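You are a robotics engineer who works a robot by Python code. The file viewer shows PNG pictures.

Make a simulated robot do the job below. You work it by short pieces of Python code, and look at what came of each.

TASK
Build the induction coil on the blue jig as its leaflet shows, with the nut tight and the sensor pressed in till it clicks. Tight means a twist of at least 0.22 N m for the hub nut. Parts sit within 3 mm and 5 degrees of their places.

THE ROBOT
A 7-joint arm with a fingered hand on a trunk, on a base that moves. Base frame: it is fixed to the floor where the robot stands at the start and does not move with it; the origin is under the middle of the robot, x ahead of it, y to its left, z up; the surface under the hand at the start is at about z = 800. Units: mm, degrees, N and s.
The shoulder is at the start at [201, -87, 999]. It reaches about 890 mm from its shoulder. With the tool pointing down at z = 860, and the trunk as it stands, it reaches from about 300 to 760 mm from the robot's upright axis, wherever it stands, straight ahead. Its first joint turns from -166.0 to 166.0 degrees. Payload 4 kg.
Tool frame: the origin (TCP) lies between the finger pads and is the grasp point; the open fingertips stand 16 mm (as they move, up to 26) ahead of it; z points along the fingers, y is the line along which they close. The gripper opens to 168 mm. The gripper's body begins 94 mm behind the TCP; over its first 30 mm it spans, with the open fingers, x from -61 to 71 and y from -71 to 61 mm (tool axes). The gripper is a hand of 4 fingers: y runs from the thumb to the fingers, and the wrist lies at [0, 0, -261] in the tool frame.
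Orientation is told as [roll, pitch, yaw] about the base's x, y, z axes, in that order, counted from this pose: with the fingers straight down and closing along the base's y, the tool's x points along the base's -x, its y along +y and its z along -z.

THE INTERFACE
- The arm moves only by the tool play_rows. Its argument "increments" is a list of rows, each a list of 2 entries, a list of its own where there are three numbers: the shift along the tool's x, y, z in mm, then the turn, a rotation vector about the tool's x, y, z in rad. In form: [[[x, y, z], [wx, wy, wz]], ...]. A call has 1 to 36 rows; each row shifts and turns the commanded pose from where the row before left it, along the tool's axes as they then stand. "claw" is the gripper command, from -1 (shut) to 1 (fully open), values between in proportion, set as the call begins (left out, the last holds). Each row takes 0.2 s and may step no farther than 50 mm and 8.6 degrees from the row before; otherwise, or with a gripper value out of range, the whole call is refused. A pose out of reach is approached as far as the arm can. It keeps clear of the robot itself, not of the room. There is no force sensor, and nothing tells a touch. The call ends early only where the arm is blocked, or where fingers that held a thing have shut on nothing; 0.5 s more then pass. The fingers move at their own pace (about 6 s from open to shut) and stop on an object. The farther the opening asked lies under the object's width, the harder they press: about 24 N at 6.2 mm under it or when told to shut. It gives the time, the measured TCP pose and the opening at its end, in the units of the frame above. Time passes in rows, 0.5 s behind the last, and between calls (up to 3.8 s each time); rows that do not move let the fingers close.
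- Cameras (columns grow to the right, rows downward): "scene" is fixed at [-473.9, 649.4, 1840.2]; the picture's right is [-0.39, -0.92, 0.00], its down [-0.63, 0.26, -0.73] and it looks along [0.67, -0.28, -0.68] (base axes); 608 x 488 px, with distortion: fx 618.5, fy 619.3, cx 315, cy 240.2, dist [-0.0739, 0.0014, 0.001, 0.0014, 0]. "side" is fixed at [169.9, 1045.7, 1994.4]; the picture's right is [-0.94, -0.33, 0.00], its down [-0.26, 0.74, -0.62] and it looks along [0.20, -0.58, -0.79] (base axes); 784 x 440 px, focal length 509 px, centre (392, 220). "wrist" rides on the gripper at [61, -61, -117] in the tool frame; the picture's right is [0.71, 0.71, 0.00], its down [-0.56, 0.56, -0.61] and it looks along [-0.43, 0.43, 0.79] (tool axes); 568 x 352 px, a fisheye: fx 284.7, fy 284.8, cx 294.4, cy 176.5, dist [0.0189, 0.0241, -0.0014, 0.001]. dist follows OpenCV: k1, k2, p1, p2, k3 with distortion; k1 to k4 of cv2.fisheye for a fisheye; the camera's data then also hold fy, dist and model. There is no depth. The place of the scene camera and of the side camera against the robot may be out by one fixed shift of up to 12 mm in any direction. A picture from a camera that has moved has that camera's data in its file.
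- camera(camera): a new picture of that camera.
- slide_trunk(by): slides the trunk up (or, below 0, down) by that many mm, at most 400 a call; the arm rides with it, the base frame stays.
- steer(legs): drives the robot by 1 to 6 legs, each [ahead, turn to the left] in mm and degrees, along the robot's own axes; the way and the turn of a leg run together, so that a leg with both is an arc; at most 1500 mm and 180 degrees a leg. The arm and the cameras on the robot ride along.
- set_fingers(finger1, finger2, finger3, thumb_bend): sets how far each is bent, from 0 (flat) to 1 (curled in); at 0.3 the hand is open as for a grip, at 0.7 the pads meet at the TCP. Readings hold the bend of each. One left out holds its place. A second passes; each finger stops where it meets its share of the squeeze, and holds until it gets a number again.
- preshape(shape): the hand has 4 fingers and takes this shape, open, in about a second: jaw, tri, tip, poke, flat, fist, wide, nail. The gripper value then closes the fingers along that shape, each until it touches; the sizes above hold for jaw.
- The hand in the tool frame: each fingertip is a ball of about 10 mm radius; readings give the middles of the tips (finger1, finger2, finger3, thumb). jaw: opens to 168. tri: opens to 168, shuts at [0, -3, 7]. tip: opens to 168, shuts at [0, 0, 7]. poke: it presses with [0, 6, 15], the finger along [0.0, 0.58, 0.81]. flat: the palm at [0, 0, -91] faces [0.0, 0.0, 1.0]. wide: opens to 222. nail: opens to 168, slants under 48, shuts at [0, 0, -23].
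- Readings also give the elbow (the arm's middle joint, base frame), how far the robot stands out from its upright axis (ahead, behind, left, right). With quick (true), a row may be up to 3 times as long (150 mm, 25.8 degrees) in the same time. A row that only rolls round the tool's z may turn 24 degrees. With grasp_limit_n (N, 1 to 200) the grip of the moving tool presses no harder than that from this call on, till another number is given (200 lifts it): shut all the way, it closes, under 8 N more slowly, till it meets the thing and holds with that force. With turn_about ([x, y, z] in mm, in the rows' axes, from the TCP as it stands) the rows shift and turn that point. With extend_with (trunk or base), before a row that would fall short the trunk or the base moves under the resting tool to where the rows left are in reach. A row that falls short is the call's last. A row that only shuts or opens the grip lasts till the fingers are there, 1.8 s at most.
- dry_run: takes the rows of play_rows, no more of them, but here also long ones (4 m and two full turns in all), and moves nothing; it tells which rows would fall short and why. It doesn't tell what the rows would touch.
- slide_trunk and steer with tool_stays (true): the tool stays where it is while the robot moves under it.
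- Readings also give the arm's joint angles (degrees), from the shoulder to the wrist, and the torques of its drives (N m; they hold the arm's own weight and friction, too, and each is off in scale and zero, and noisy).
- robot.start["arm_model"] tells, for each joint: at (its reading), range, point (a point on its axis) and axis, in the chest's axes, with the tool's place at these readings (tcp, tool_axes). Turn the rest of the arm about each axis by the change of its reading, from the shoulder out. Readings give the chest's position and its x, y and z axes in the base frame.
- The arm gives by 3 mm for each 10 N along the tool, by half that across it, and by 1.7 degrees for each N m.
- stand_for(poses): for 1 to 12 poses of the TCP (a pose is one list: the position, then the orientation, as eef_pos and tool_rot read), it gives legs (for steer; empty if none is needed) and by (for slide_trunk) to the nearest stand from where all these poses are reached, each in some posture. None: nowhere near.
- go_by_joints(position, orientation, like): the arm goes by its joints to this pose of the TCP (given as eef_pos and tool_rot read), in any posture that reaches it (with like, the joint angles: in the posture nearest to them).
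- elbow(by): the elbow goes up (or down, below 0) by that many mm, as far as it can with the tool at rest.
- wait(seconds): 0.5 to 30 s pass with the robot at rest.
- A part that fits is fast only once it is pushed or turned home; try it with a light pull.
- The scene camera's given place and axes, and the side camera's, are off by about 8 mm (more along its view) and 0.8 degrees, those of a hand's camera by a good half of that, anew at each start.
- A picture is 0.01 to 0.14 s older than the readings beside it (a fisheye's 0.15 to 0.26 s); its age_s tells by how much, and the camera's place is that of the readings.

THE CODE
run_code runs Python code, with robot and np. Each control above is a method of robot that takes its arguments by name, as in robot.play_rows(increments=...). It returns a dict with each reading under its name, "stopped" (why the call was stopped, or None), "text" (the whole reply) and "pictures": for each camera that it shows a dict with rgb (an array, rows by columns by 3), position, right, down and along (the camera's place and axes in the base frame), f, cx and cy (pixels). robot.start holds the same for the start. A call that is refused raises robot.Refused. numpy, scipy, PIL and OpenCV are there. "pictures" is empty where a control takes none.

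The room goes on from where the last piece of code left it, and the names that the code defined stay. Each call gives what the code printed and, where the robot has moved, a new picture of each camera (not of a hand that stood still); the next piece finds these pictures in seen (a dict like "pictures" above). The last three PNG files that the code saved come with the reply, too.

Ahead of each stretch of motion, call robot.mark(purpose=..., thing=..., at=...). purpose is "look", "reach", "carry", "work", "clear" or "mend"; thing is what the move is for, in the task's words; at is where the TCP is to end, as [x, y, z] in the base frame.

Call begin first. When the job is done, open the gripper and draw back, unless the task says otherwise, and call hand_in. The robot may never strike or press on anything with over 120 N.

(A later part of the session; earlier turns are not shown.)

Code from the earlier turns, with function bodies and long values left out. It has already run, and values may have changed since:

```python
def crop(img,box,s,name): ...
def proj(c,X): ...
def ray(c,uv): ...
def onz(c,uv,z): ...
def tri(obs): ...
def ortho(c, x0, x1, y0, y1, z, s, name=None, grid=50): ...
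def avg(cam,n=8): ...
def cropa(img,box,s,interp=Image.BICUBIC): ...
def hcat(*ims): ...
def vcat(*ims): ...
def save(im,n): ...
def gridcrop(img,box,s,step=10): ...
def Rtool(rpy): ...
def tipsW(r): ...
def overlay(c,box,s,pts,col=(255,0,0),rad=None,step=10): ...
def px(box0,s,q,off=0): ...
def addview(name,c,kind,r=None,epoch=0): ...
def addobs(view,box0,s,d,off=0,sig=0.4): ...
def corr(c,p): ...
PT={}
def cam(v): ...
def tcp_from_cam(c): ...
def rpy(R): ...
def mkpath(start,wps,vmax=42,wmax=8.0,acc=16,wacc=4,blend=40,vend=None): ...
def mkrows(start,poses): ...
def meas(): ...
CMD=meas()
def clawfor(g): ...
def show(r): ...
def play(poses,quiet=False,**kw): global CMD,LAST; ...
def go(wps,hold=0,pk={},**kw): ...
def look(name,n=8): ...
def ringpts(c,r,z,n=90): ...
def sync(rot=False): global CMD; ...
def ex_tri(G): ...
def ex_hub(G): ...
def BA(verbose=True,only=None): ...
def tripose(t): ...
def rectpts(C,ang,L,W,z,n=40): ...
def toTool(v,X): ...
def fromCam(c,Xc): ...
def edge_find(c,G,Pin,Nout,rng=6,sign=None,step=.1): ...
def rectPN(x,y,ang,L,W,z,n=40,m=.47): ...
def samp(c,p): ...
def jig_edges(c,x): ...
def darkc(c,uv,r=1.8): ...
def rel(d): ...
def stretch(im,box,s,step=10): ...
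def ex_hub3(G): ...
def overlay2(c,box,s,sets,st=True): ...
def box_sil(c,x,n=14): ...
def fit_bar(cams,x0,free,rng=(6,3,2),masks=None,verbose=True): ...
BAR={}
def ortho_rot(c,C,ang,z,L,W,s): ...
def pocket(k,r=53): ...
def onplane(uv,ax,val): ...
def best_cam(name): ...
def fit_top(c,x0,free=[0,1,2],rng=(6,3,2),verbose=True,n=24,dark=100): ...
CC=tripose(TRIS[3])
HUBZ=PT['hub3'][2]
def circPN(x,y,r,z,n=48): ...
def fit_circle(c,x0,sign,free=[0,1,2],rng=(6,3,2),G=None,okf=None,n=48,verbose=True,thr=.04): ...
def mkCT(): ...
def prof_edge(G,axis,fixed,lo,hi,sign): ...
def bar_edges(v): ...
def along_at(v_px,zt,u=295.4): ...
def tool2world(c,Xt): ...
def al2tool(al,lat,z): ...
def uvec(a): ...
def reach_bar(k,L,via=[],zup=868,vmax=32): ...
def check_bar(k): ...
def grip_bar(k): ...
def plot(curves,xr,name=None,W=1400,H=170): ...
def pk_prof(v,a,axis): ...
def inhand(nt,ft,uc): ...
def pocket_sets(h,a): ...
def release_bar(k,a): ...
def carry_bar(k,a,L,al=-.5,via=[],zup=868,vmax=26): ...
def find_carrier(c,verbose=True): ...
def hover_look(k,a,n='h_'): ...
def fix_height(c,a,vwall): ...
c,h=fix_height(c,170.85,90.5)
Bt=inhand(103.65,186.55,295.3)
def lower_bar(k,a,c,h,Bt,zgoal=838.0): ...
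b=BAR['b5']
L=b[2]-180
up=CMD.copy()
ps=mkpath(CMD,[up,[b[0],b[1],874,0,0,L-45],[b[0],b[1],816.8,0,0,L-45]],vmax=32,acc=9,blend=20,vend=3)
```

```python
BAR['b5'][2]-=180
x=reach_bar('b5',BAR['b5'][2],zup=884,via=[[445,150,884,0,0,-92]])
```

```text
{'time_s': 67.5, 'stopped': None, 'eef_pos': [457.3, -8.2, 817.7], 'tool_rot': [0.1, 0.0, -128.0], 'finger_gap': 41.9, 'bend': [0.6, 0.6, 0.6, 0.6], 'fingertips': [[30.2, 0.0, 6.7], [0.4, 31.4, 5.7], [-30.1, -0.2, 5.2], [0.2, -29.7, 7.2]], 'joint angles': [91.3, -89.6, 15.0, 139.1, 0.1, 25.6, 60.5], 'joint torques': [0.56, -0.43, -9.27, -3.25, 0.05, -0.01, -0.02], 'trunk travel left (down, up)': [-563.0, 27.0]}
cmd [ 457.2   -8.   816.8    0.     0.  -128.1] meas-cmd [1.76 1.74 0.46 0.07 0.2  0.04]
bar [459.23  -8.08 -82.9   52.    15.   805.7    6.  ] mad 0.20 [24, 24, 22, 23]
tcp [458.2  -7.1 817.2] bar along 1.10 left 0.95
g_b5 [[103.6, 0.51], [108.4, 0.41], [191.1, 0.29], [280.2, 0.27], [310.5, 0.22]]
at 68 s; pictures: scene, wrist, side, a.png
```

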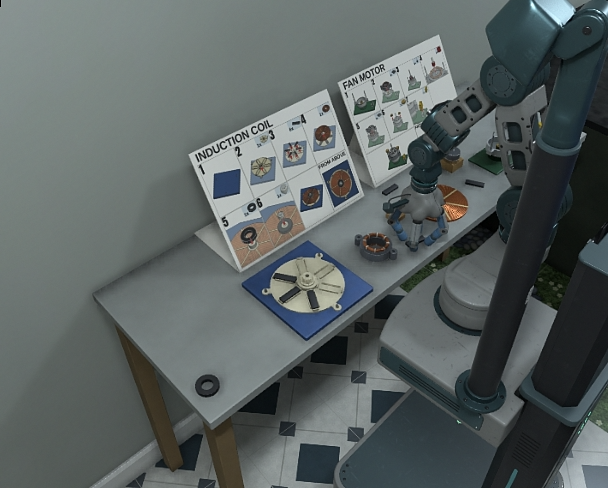

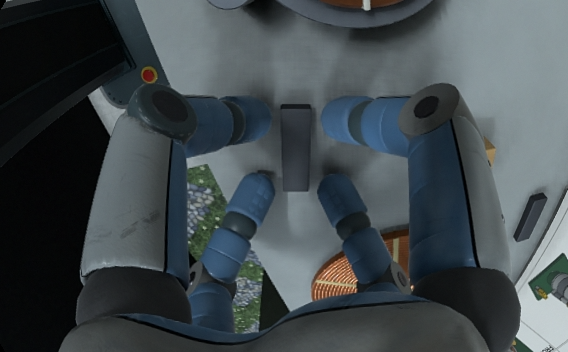

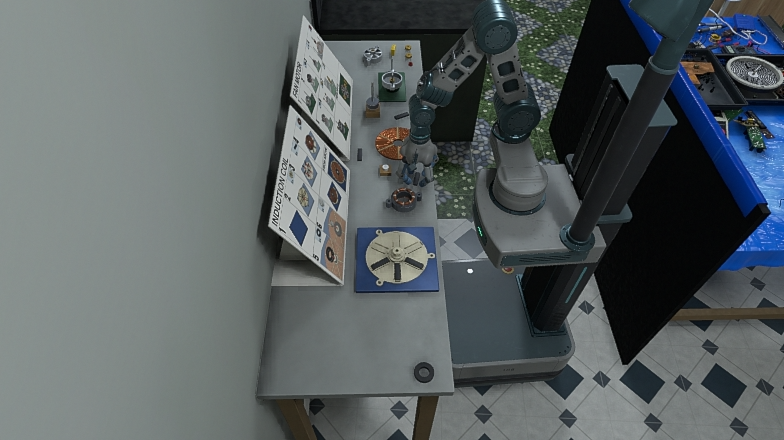

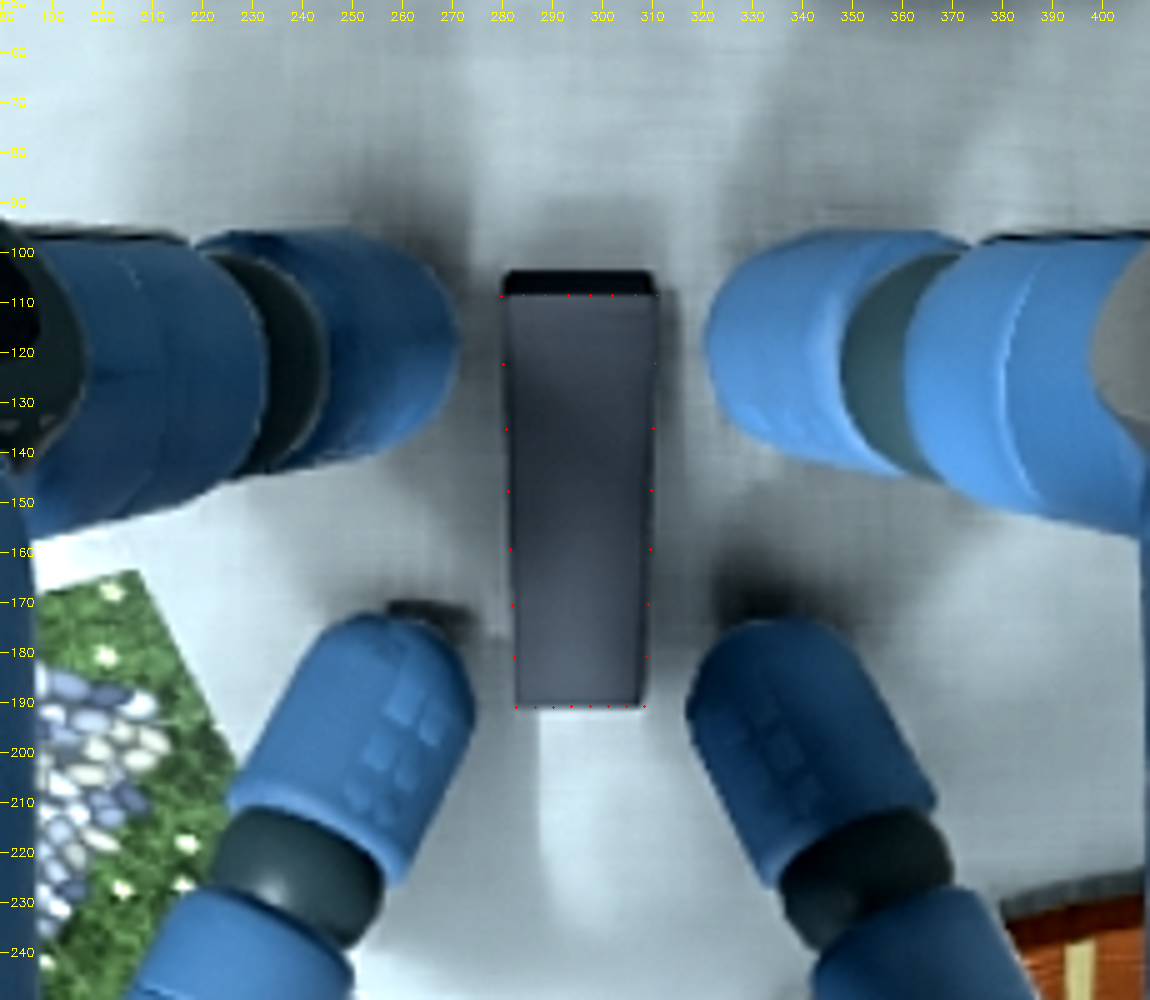

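```python
grip_bar('b5')
up=CMD.copy();up[2]=884
c,h,e=carry_bar('b5',-69.15,-69.15,al=1.3,via=[up],zup=878)
g=best_cam('g_b5')
save(hcat(stretch(g['rgb'],(300,210,430,310),6),overlay2(g,(490,160,568,280),6,[rectpts(BAR['b4'],BAR['b4'][2],52,15,805.7,8)])),'b.png')
```

```text
cmd [ 457.2   -8.   817.4    0.     0.  -128.1] meas-cmd [0.44 0.78 3.21 0.15 0.32 0.23]
19.5 [[17.7, 0.0, 4.9], [-0.2, 16.9, 4.4], [-15.9, 0.6, 2.9], [-0.1, -14.7, 4.3]]
{'time_s': 74.0, 'stopped': None, 'eef_pos': [436.2, 249.0, 846.1], 'tool_rot': [0.2, 0.0, -114.1], 'finger_gap': 19.1, 'bend': [0.67, 0.67, 0.68, 0.66], 'fingertips': [[17.3, -0.9, 5.1], [-0.2, 16.9, 4.4], [-15.9, 0.6, 2.9], [0.7, -14.4, 6.1]], 'joint angles': [69.2, -107.9, 25.8, 113.3, 0.3, 40.9, 86.8], 'joint torques': [0.33, -0.34, -13.17, -4.96, -0.03, -0.02, -0.06], 'trunk travel left (down, up)': [-563.0, 27.0]}
cmd [ 435.3  249.3  845.     0.     0.  -114.2] meas-cmd [ 0.61 -0.1   0.01  0.21  0.01 -0.14]
circle [419.26 297.25   4.6  843.49] mad 0.19 48 of 48
circle [419.23 297.13  84.96 817.8 ] mad 0.10 42 of 180
[436.11 249.23 845.26]
h_b5 [[102.75, 0.43], [107.35, 0.27], [189.8, 0.19], [277.7, 0.18], [316.1, 0.49]]
at 74 s; pictures: scene, wrist, side, a.png, b.png
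```

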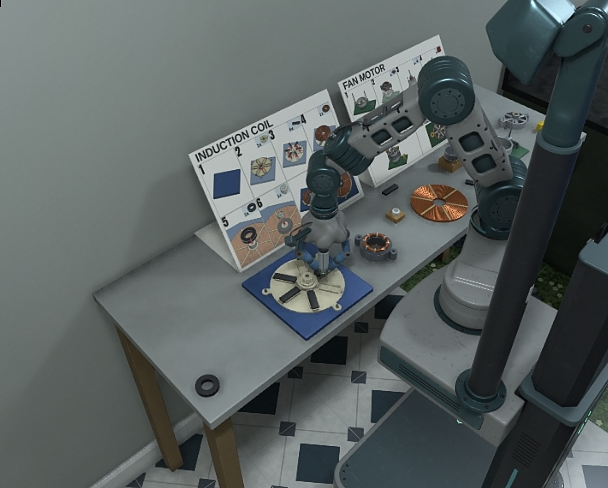

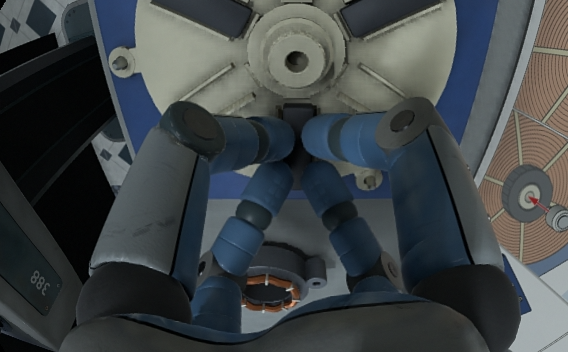

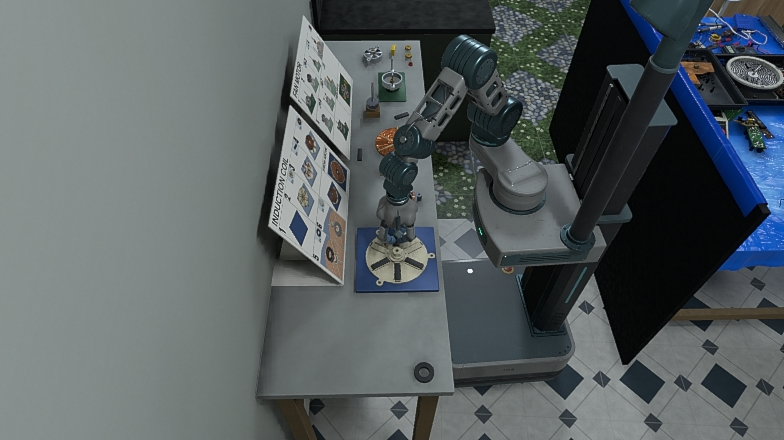

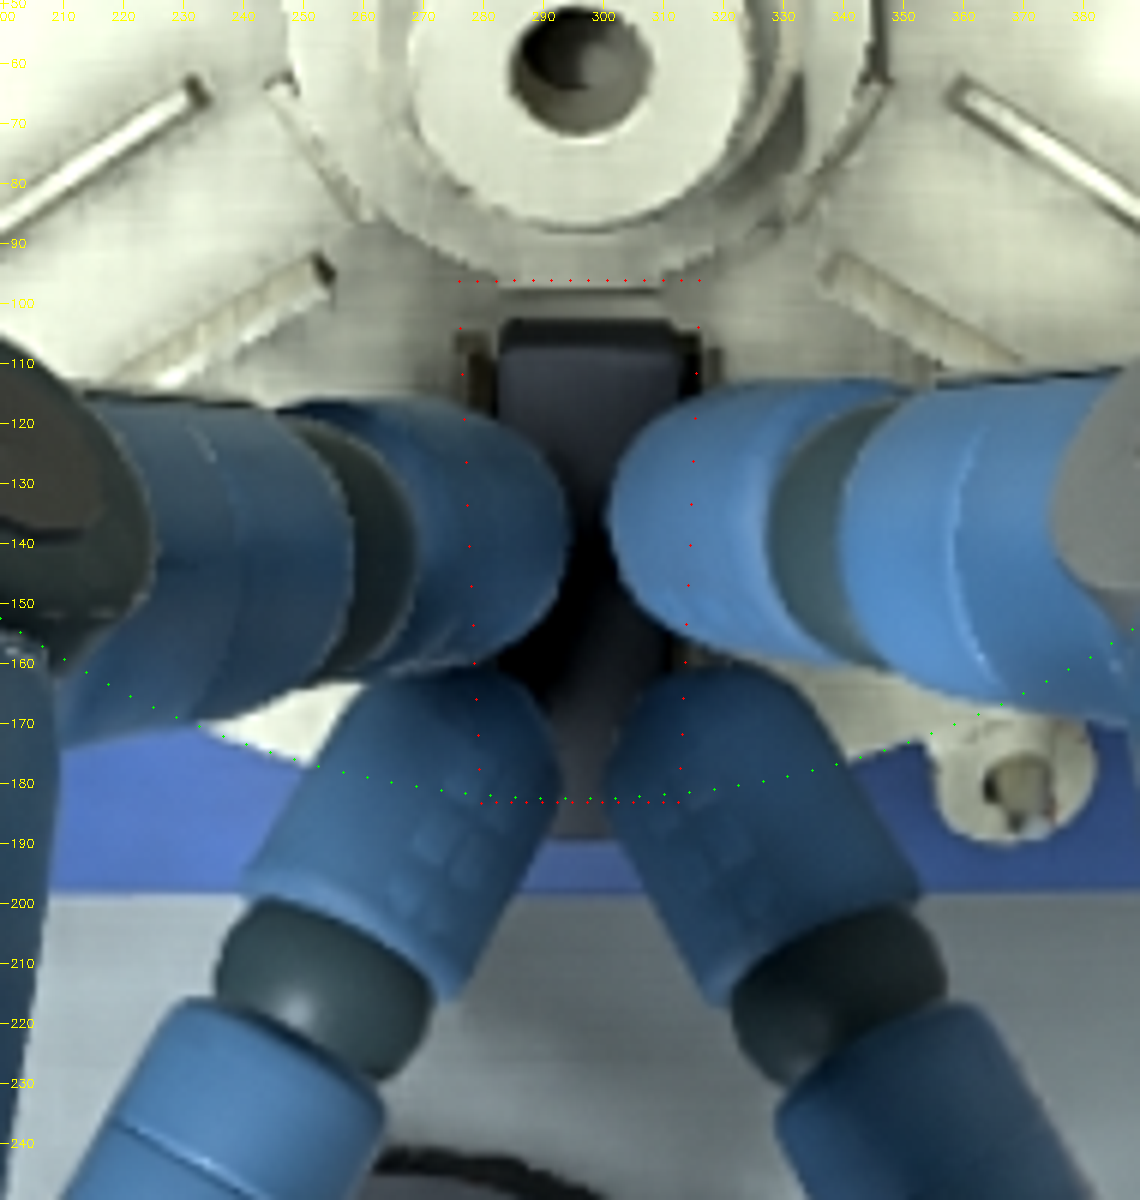

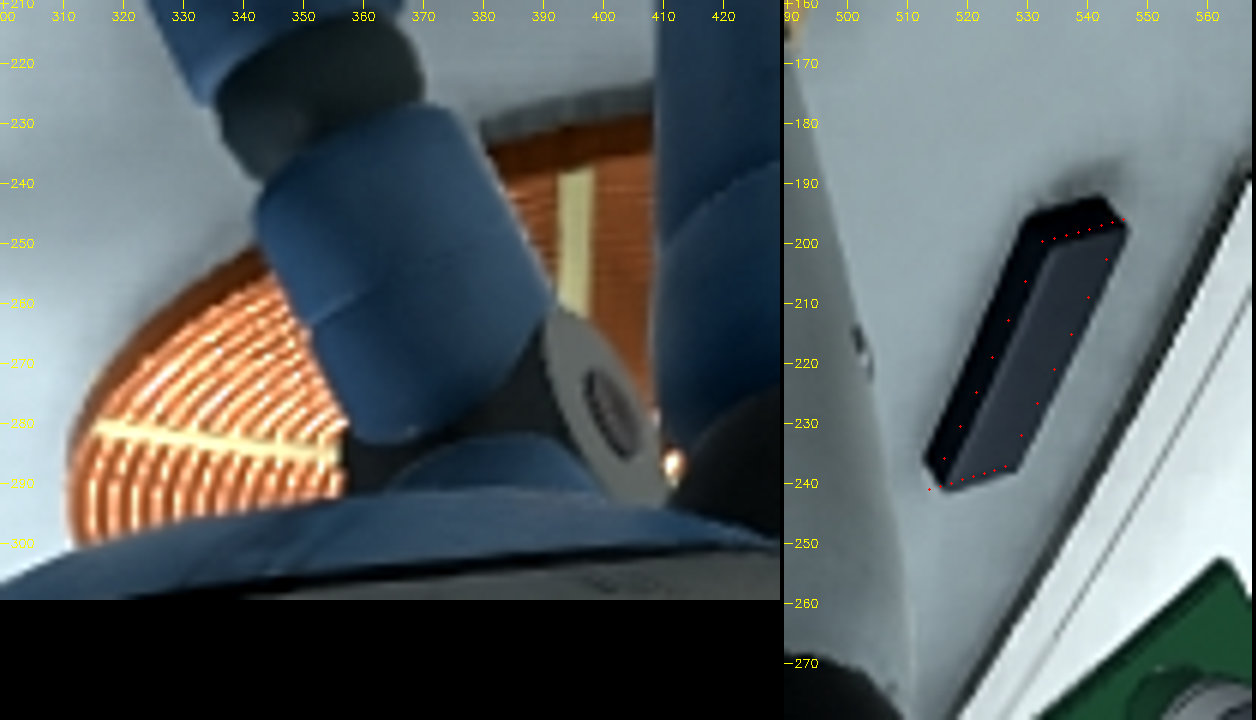

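```python
Bt=inhand(107.35,189.8,297.5)
d=lower_bar('b5',-69.15,c,h,Bt)
if np.linalg.norm(d)<1.0: release_bar('b5',-69.15)
```

```text
in hand: along 2.17 lat 1.87 len 52.98
corr [-0.54 -0.12]
cmd [ 434.8  249.1  837.7    0.     0.  -114.2] meas-cmd [-0.02 -0.1   1.24  0.18  0.11  0.01]
[-0.13, -0.53, -11.81, -4.3, -0.17, -0.08, -0.01]
circle [418.98 297.11   4.53 843.49] mad 0.09 48 of 48
circle [419.05 297.04  84.76 817.8 ] mad 0.09 45 of 180
[435.07 248.77 839.04]
l_b5 [[102.5, 0.93], [107.25, 0.35], [189.6, 0.34], [282.7, 0.25], [312.6, 0.37]]
left over: outward -0.09 left 0.25
cmd [ 434.8  249.1  837.7    0.     0.  -114.2] meas-cmd [ 0.87 -1.57  0.82  0.2   0.05 -0.07]
circle [418.91 295.93   4.55 843.49] mad 0.12 48 of 48
[435.31515264 247.33361724 838.38266369]
r_b5 [[102.4, 0.9], [107.2, 0.4], [189.2, 0.34], [282.55, 0.16], [312.55, 0.41]]
ends r [27.07 79.93]
at 77 s; pictures: scene, wrist, side, a.png, b.png
```

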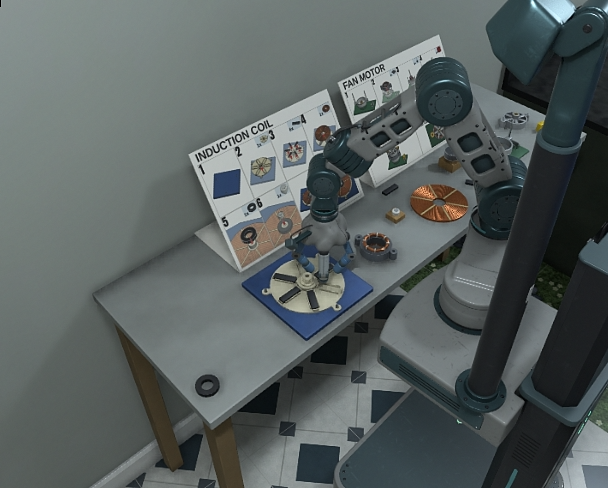

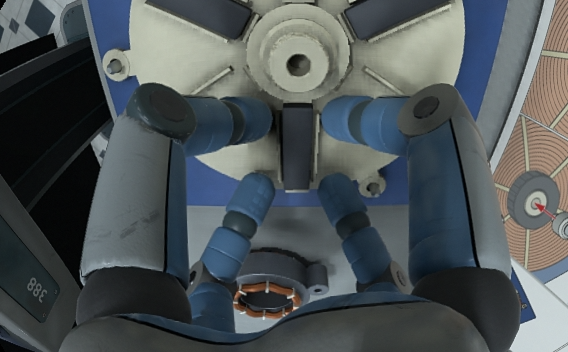

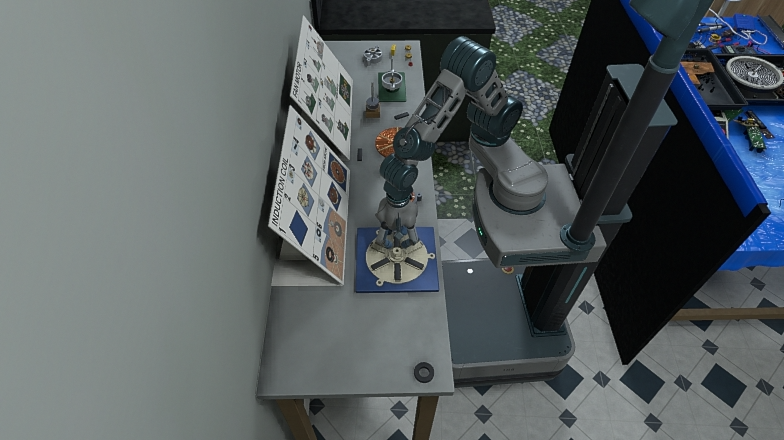

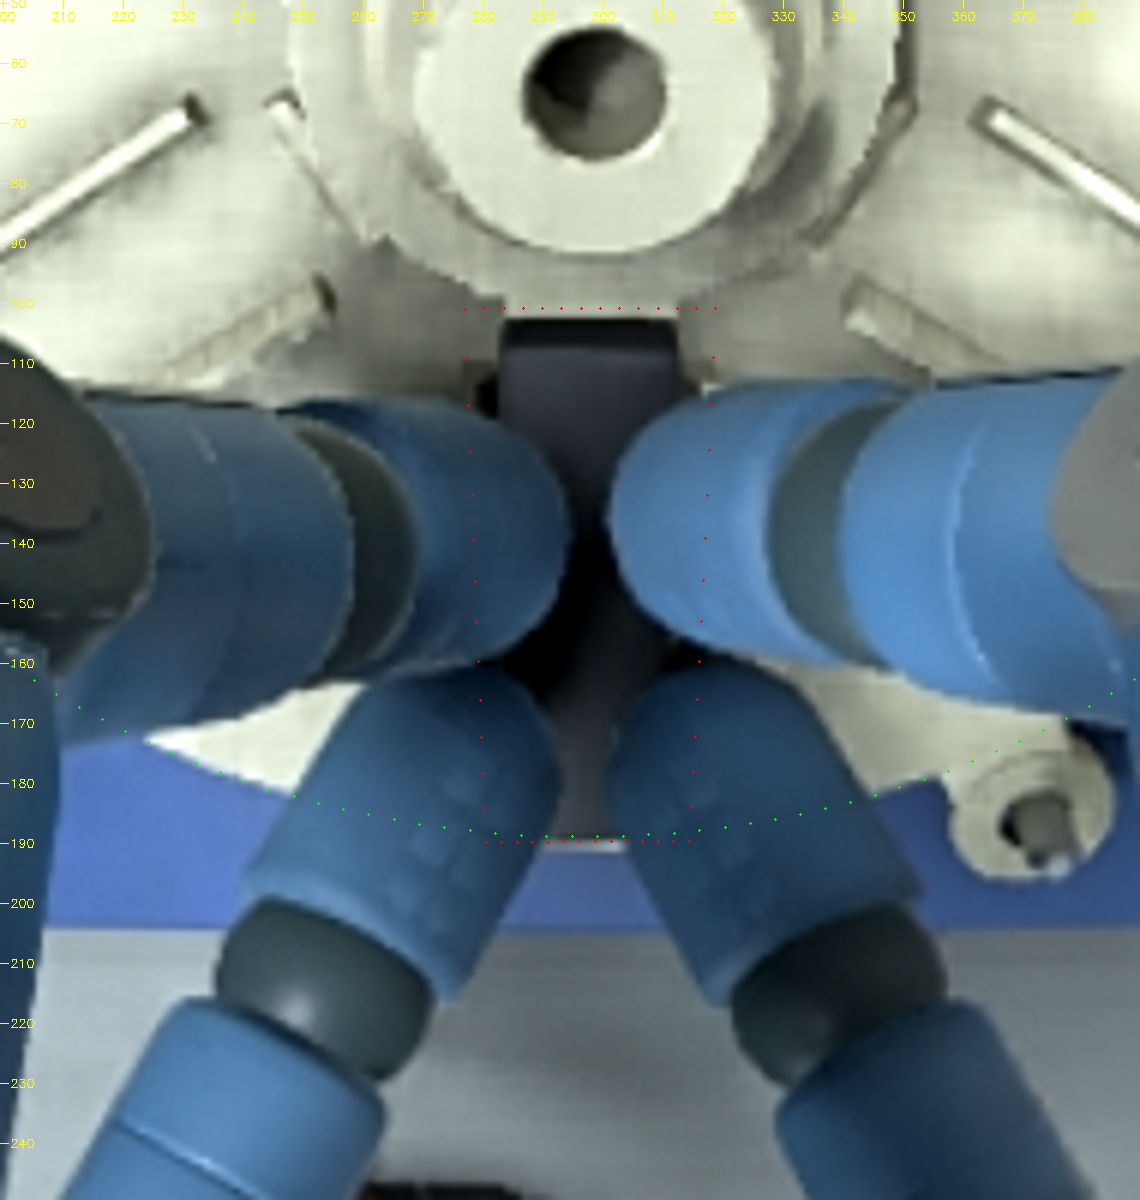

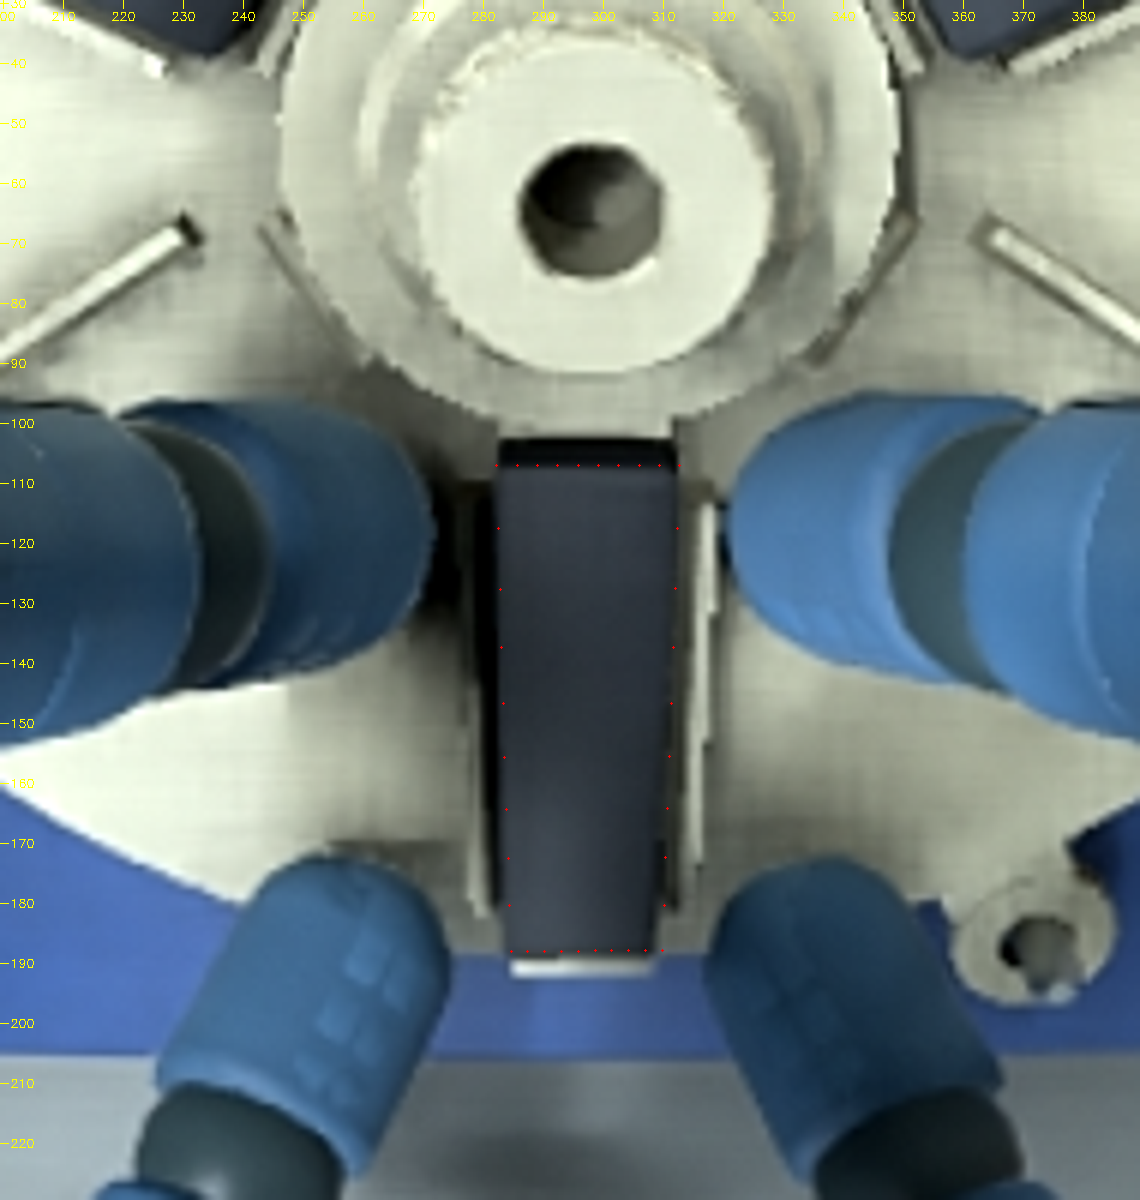

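```python
S3={k:avg(k,6) for k in('scene','side')}
addview('scene3',S3['scene'],'scene');addview('side3',S3['side'],'side')
save(hcat(gridcrop(cam('scene1')['rgb'],(325,25,480,200),6),gridcrop(cam('side1')['rgb'],(280,8,375,183),6)),'a.png')
g=best_cam('g_b5')
x4=fit_top(g,BAR['b4'],dark=120)
E=onz(g,[px((490,160),6,q,784) for q in((1250,150),(1100,430),(950,715))],799.7);print(E,(E[:,:2]-x4[:2])@uvec(19.5))
E=onz(g,[px((490,160),6,q,784) for q in((1250,185),(1100,465),(968,715))],799.7);print(E,(E[:,:2]-x4[:2])@uvec(19.5))
save(stretch(g['rgb'],(480,170,568,352),6),'b.png')
save(hcat(stretch(cam('w12')['rgb'],(0,80,90,250),6),stretch(cam('g_b3')['rgb'],(0,180,90,350),6)),'c.png')
```

```text
bar [667.59 -47.81 110.08  52.    15.   805.7    6.  ] mad 0.21 [24, 24, 24, 24]
[[ 691.81462614   -9.7992086   799.7       ]
 [ 708.88528472  -67.10220246  799.7       ]
 [ 745.02574941 -151.33896933  799.7       ]] [35.52548793 32.48886659 38.43755753]
[[ 698.1663595   -15.72990562  799.7       ]
 [ 717.5684371   -75.70842637  799.7       ]
 [ 751.58480087 -152.19645435  799.7       ]] [39.533188   37.80114972 44.3341572 ]
at 77 s; pictures: a.png, b.png, c.png
```

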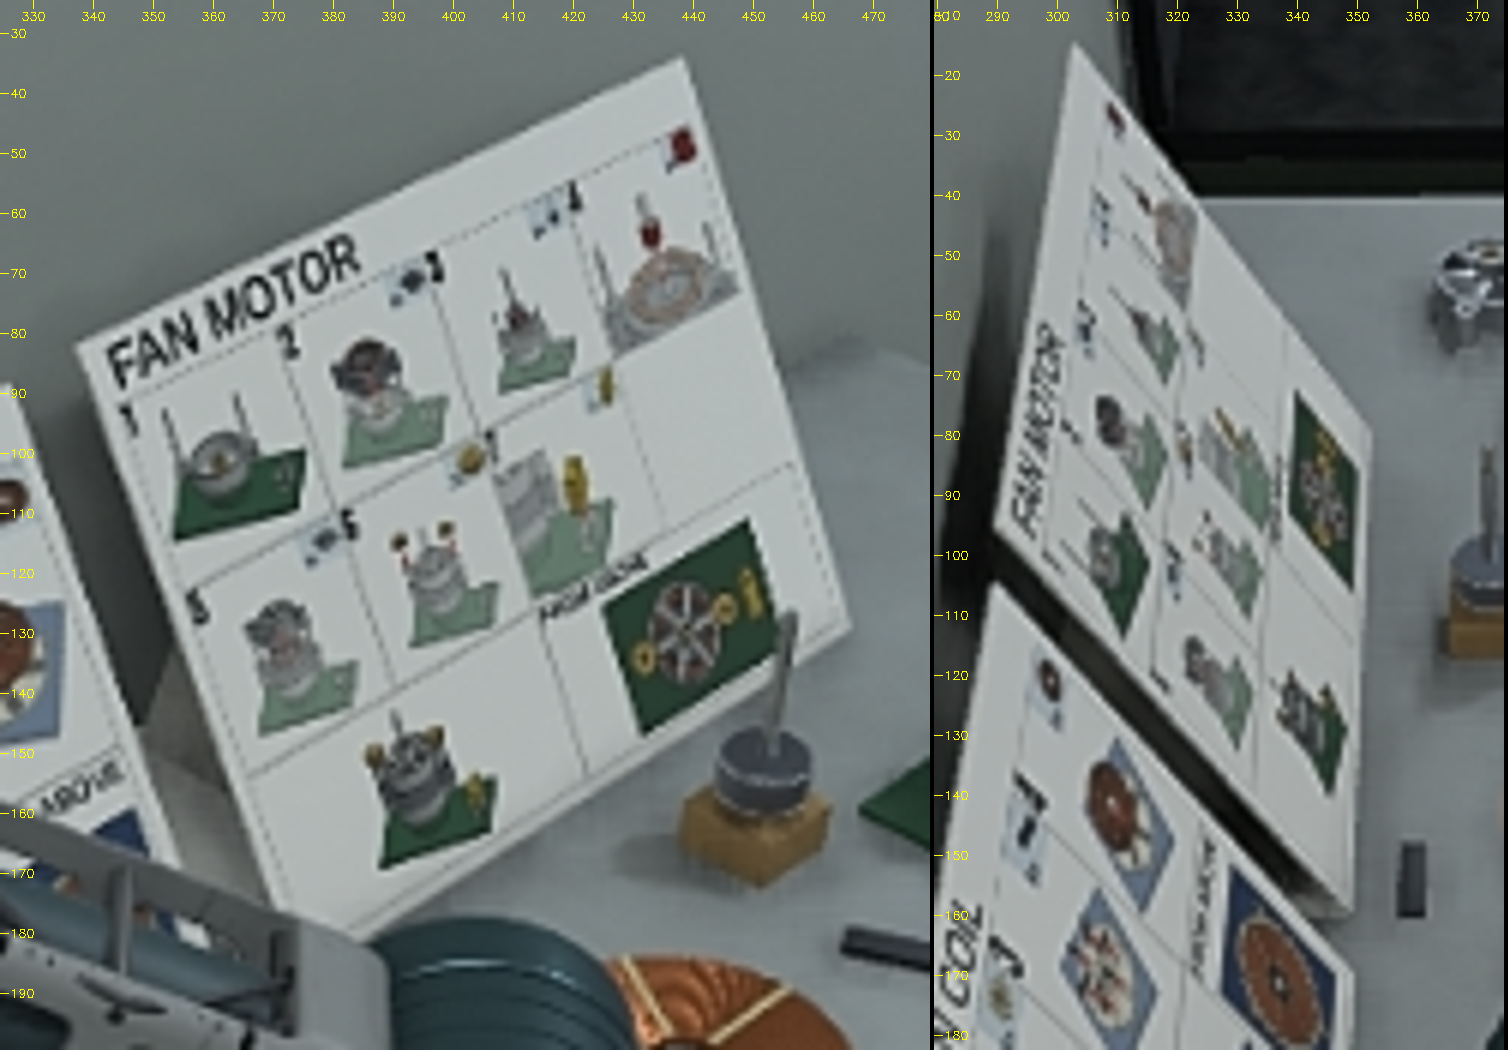

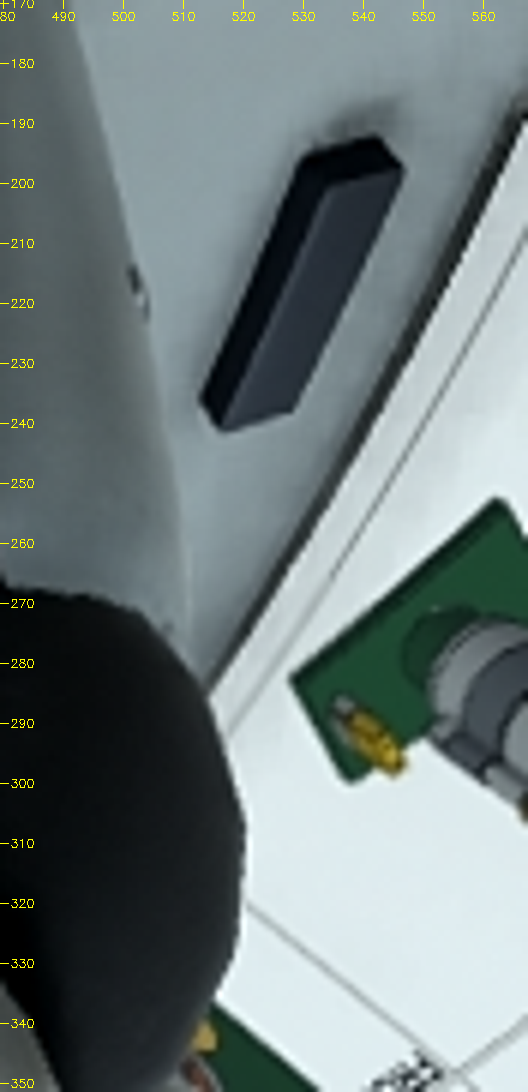

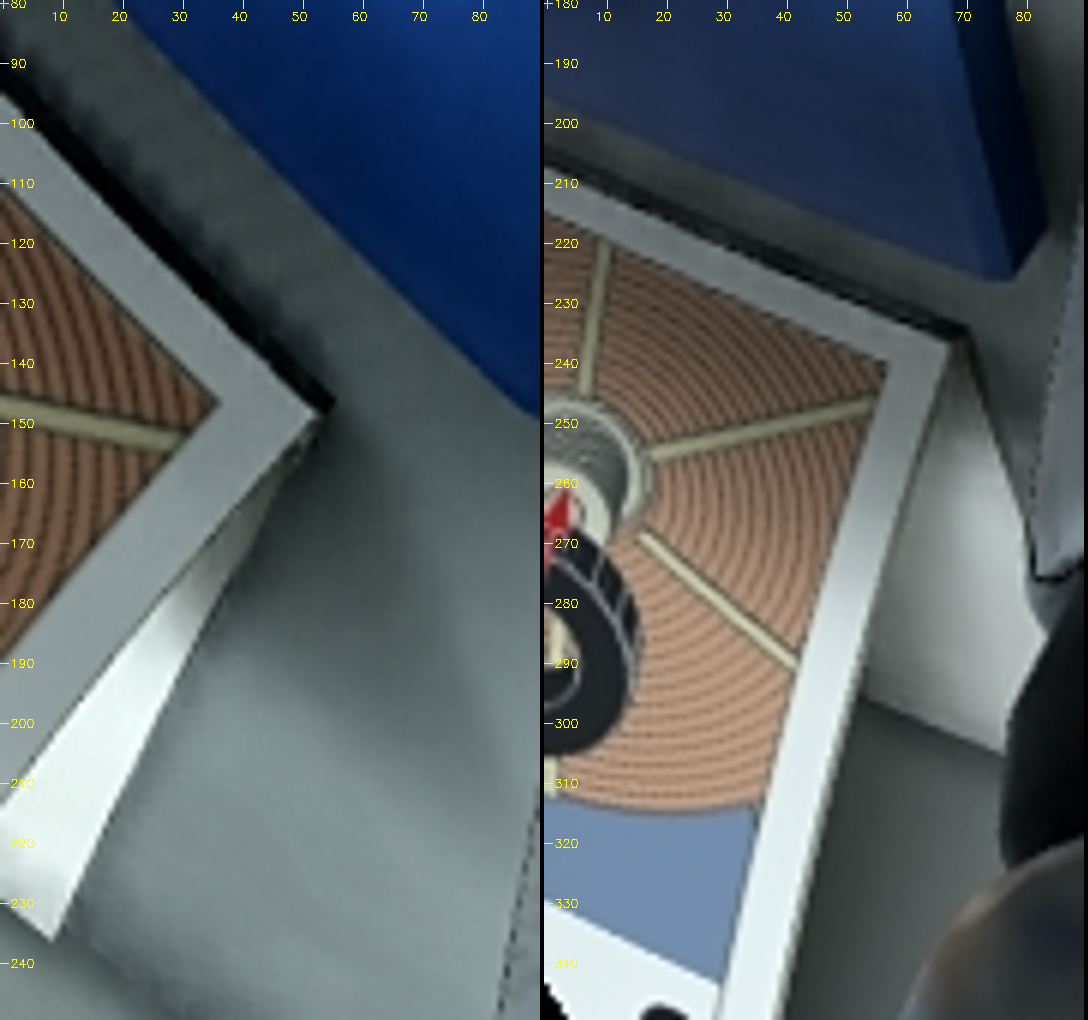

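```python
sc,sd_=cam('scene1'),cam('side1')
def t2(a,b): return tri([(sc,px((325,25),6,a)),(sd_,px((280,8),6,b,934))])
TL=t2((73,346),(992,528));TR=t2((683,56),(1073,38));BR=t2((854,628),(1373,425));print(TL,TR,BR)
BL=tri([(cam('scene'),px((335,85),7,(285,721))),(sd_,px((280,8),6,(1354,910),934))]);print(BL)
print('induction TR',t2((9,381),(998,581)),'BR',tri([(cam('scene'),px((335,85),7,(207,773))),(sd_,px((280,8),6,(1355,970),934))]))
print('rotor top',t2((790,612),(1487,447)))
Q=np.array([TL[0],TR[0],BR[0],BL[0]]);Qm=Q.mean(0);nL=np.linalg.svd(Q-Qm)[2][2];nL*=np.sign(nL[2]);print(nL,(Q-Qm)@nL,np.degrees(np.arcsin(nL[2])),np.degrees(np.arctan2(-nL[1],-nL[0])))
print('plane distance of bar centre at table level',(np.r_[PT['b4'][:2],799.7]-Qm)@nL)
E=onz(g,[px((480,170),6,q) for q in((527,122),(400,378),(300,555),(210,700))],802);print(E,(E[:,:2]-x4[:2])@uvec(20.3))
# knuckle outline in the tool frame: support along the leaflet's normal
for gap,rk in((42,64),(36,62),(22,57)):
    cen=np.r_[PT['b4'][:2]+rk*uvec(20+45),817.5+43];ax=np.r_[uvec(20-45),0];na=abs(ax@nL)
    tip=np.r_[PT['b4'][:2]+(gap/2+10)*uvec(65),810.5]
    print(gap,'knuckle',(cen-Qm)@nL-11*na-14.5*np.sqrt(1-na*na),'tip',(tip-Qm)@nL-11,'mid',((tip+cen)/2-Qm)@nL-13)
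```

```text
(array([ 830.16063207,   42.1827064 , 1061.07099724]), [0.05, 0.04]) (array([ 976.76586459, -352.61417594, 1063.21610025]), [0.28, 0.26]) (array([ 833.03505578, -405.12729412,  805.09781515]), [0.39, 0.33])
(array([684.53964921, -13.0452063 , 803.86057297]), [0.14, 0.12])
induction TR (array([ 806.23397448,   82.30248614, 1066.11889883]), [0.29, 0.27]) BR (array([666.34752516,  29.53786379, 805.26274552]), [0.29, 0.24])
rotor top (array([ 698.40796917, -258.6689506 ,  928.9401343 ]), [0.14, 0.12])
[-0.80391354 -0.29927184  0.51396438] [-0.69735184  0.69881303 -0.70195126  0.70049007] 30.928257972573643 20.418723271647444
plane distance of bar centre at table level 24.81663987658815
[[ 693.52366729  -13.63529877  802.        ]
 [ 713.20518238  -66.58517353  802.        ]
 [ 731.45958867 -114.51605631  802.        ]
 [ 751.07597176 -165.1326194   802.        ]] [36.18133209 36.27020801 36.76188163 37.59917997]
42 knuckle -1.2373068969558823 tip 0.42704599810810606 mid 1.1949700158305472
36 knuckle -0.015345012393463975 tip 2.259988824951627 mid 2.722422371533538
22 knuckle 3.0395596990123828 tip 6.5368554209197995 mid 6.388308025220539
at 77 s; pictures: none, as the robot has not moved
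```

```python
BAR['b4'][:3]=[665.8,-47.3,109.7-180]
b=BAR['b4'];L=b[2];p=b[:2]-4*uvec(L+90)
robot.mark(purpose='reach',thing='ferrite bar',at=[float(p[0]),float(p[1]),817])
up=CMD.copy();up[2]=884
r=go([up,[p[0]-8,p[1]-3,872,0,0,L-45],[p[0],p[1],836,0,0,L-45]],pk=dict(vmax=32,acc=9,blend=22,vend=4),hold=3)
look('a_b4');c=best_cam('a_b4');x=fit_top(c,b);print(c['tcp'])
save(overlay2(c,(150,0,500,300),4,[rectpts(x,x[2],52,15,x[5],8)]),'a.png')
```

```text
{'time_s': 81.4, 'stopped': None, 'eef_pos': [663.3, -50.1, 836.6], 'tool_rot': [0.1, 0.2, -115.4], 'finger_gap': 40.6, 'bend': [0.6, 0.6, 0.6, 0.61], 'fingertips': [[31.5, -0.3, 7.1], [-0.2, 31.3, 6.5], [-29.8, 0.2, 7.2], [0.5, -31.1, 6.7]], 'joint angles': [84.1, -66.3, 38.4, 93.5, -0.2, 47.9, 32.0], 'joint torques': [0.25, -0.49, -16.08, -5.34, 0.01, 0.0, -0.03], 'trunk travel left (down, up)': [-563.0, 27.0]}
cmd [ 662.   -48.6  836.     0.     0.  -115.3] meas-cmd [ 0.07 -0.22  0.72  0.05  0.22 -0.04]
bar [669.39 -46.23 -68.28  52.    15.   805.7    6.  ] mad 0.37 [21, 21, 21, 0]
[662.75196325 -49.33606954 836.35824074]
at 81 s; pictures: scene, wrist, side, a.png
```

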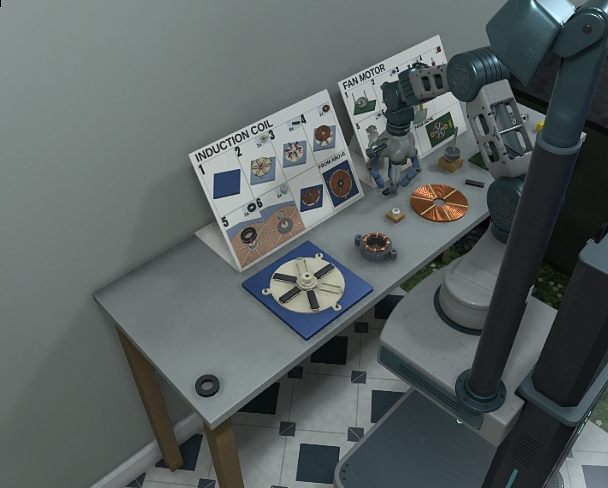

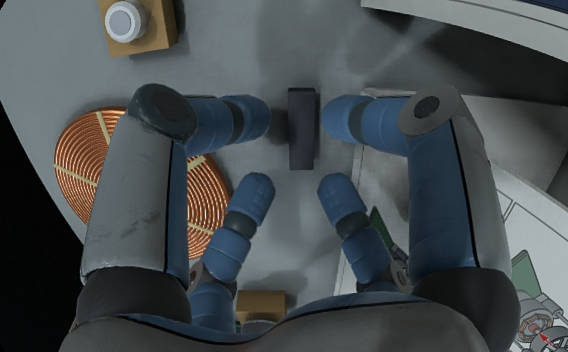

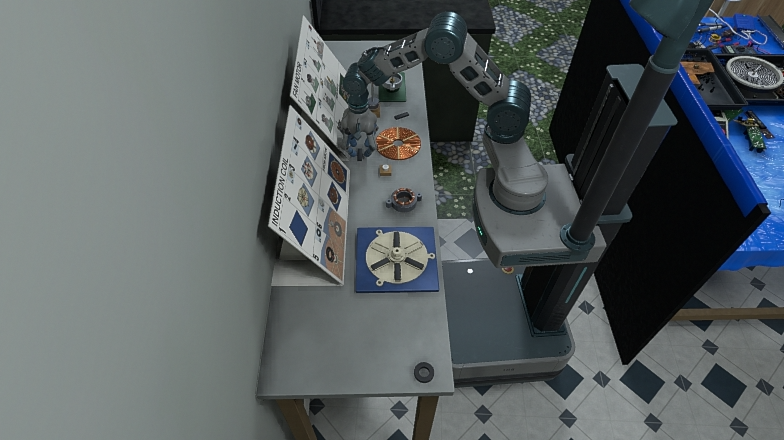

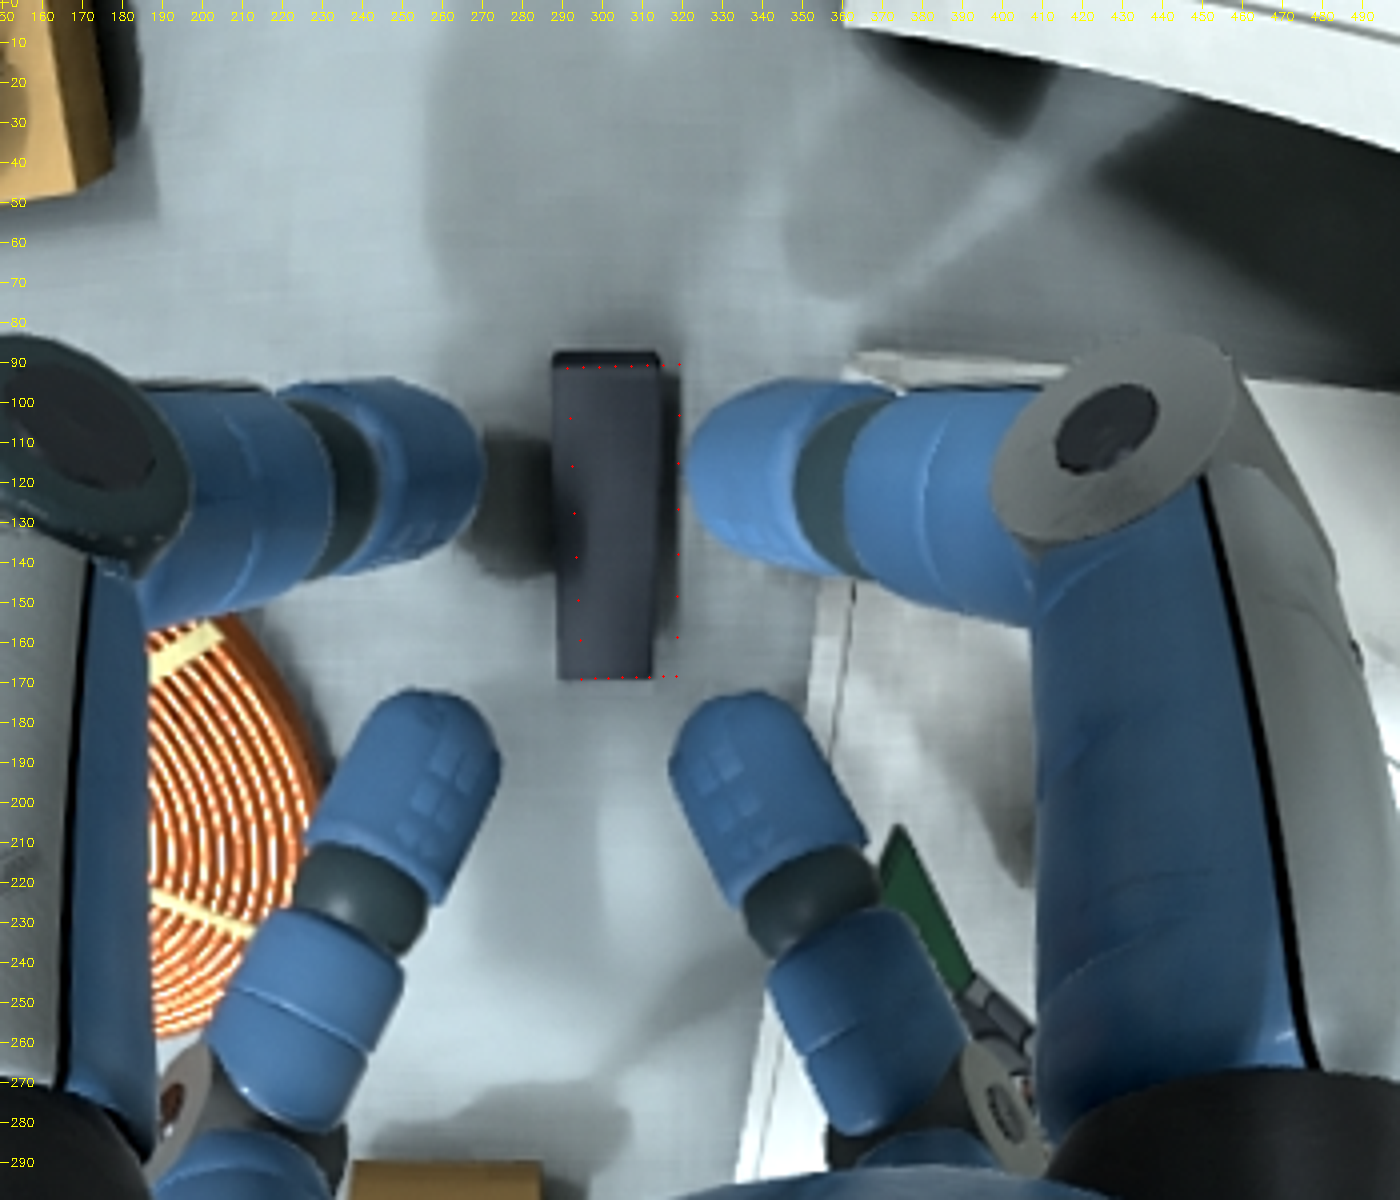

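```python
X=onz(c,[(287.6,91),(314.3,91),(288.8,169.2),(312.7,169.2)],805.7);bc=X.mean(0);ang=np.degrees(np.arctan2(*(X[2:].mean(0)-X[:2].mean(0))[1::-1]));print(bc,ang)
print('rel tcp along/left',(bc-c['tcp'])[:2]@uvec(L),(bc-c['tcp'])[:2]@uvec(L+90))
E=onz(c,[(360,93),(351.5,170),(333,295)],804);print((E-bc)[:,:2]@uvec(20.4),(E-bc)[:,:2]@uvec(L))
save(hcat(stretch(c['rgb'],(85,0,195,75),8),stretch(c['rgb'],(45,95,240,275),3.5)),'a.png')
```

```text
[666.48056482 -47.33588929 805.7       ] -69.89352055338375
rel tcp along/left -0.626216880879125 4.184619830867945
[32.85263494 32.99431635 34.31385764] [-24.94129685  28.12532438 192.71949495]
at 81 s; pictures: a.png
```

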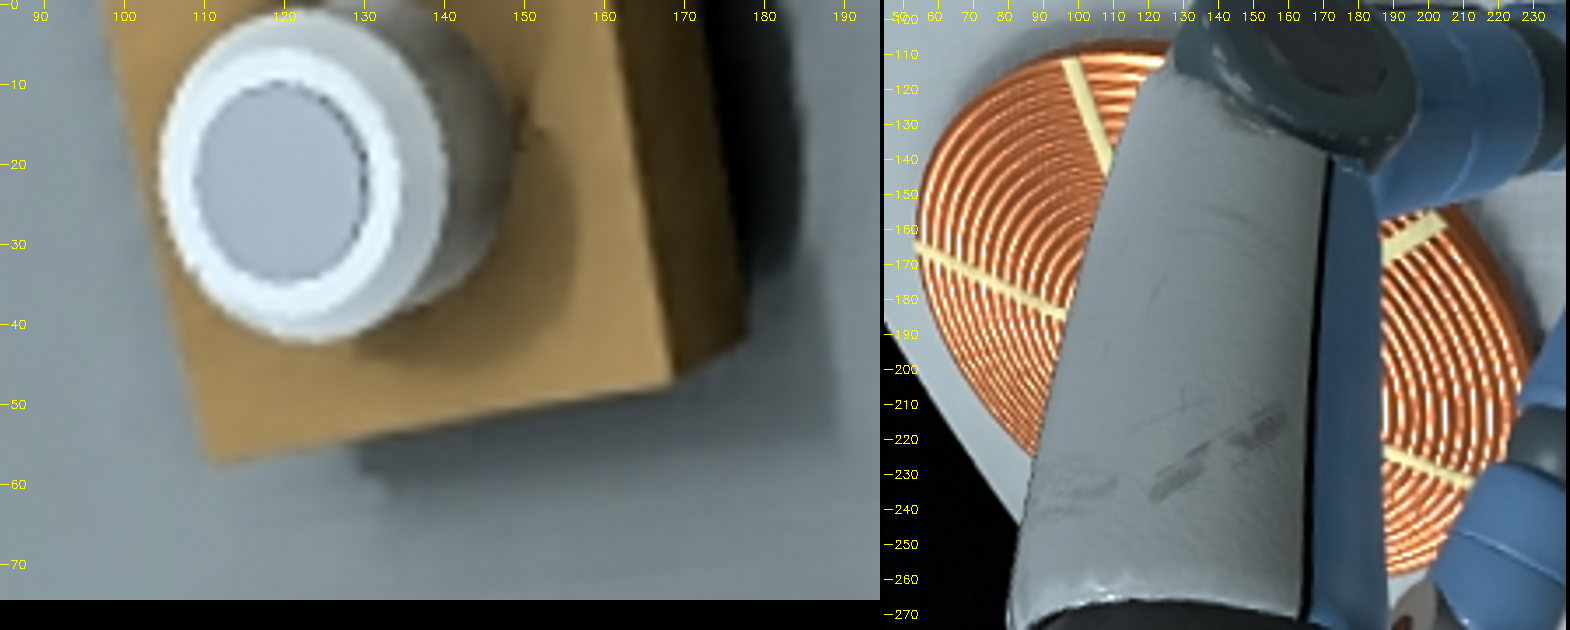

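```python
BAR['b4'][:3]=[bc[0],bc[1],ang]
d=.5*uvec(L+90);A=rel([d[0],d[1],0,0,0,.3]);A[2]=817.2
r=go([A],pk=dict(vmax=7,acc=4,vend=2),hold=3)
x=check_bar('b4')
```

```text
{'time_s': 83.1, 'stopped': None, 'eef_pos': [662.4, -50.0, 817.8], 'tool_rot': [0.1, 0.3, -114.9], 'finger_gap': 40.6, 'bend': [0.6, 0.6, 0.6, 0.61], 'fingertips': [[31.5, -0.3, 7.1], [-0.2, 31.3, 6.5], [-29.8, 0.2, 7.2], [0.5, -31.1, 6.7]], 'joint angles': [83.8, -66.0, 40.7, 93.7, -0.2, 45.4, 31.4], 'joint torques': [0.01, -0.31, -16.04, -5.44, -0.03, 0.01, -0.03], 'trunk travel left (down, up)': [-563.0, 27.0]}
cmd [ 662.5  -48.5  817.2    0.     0.  -115. ] meas-cmd [0.54 0.39 1.15 0.05 0.38 0.02]
bar [666.18 -46.74 -69.96  52.    15.   805.7    6.  ] mad 0.39 [24, 24, 4, 7]
tcp [662.8 -48.9 817.8] bar along -0.86 left 3.94
g_b4 [[99.35, 0.31], [104.15, 0.18], [188.5, 0.26], [285.4, 0.04], [315.75, 0.08]]
at 83 s; pictures: scene, wrist, side, a.png
```

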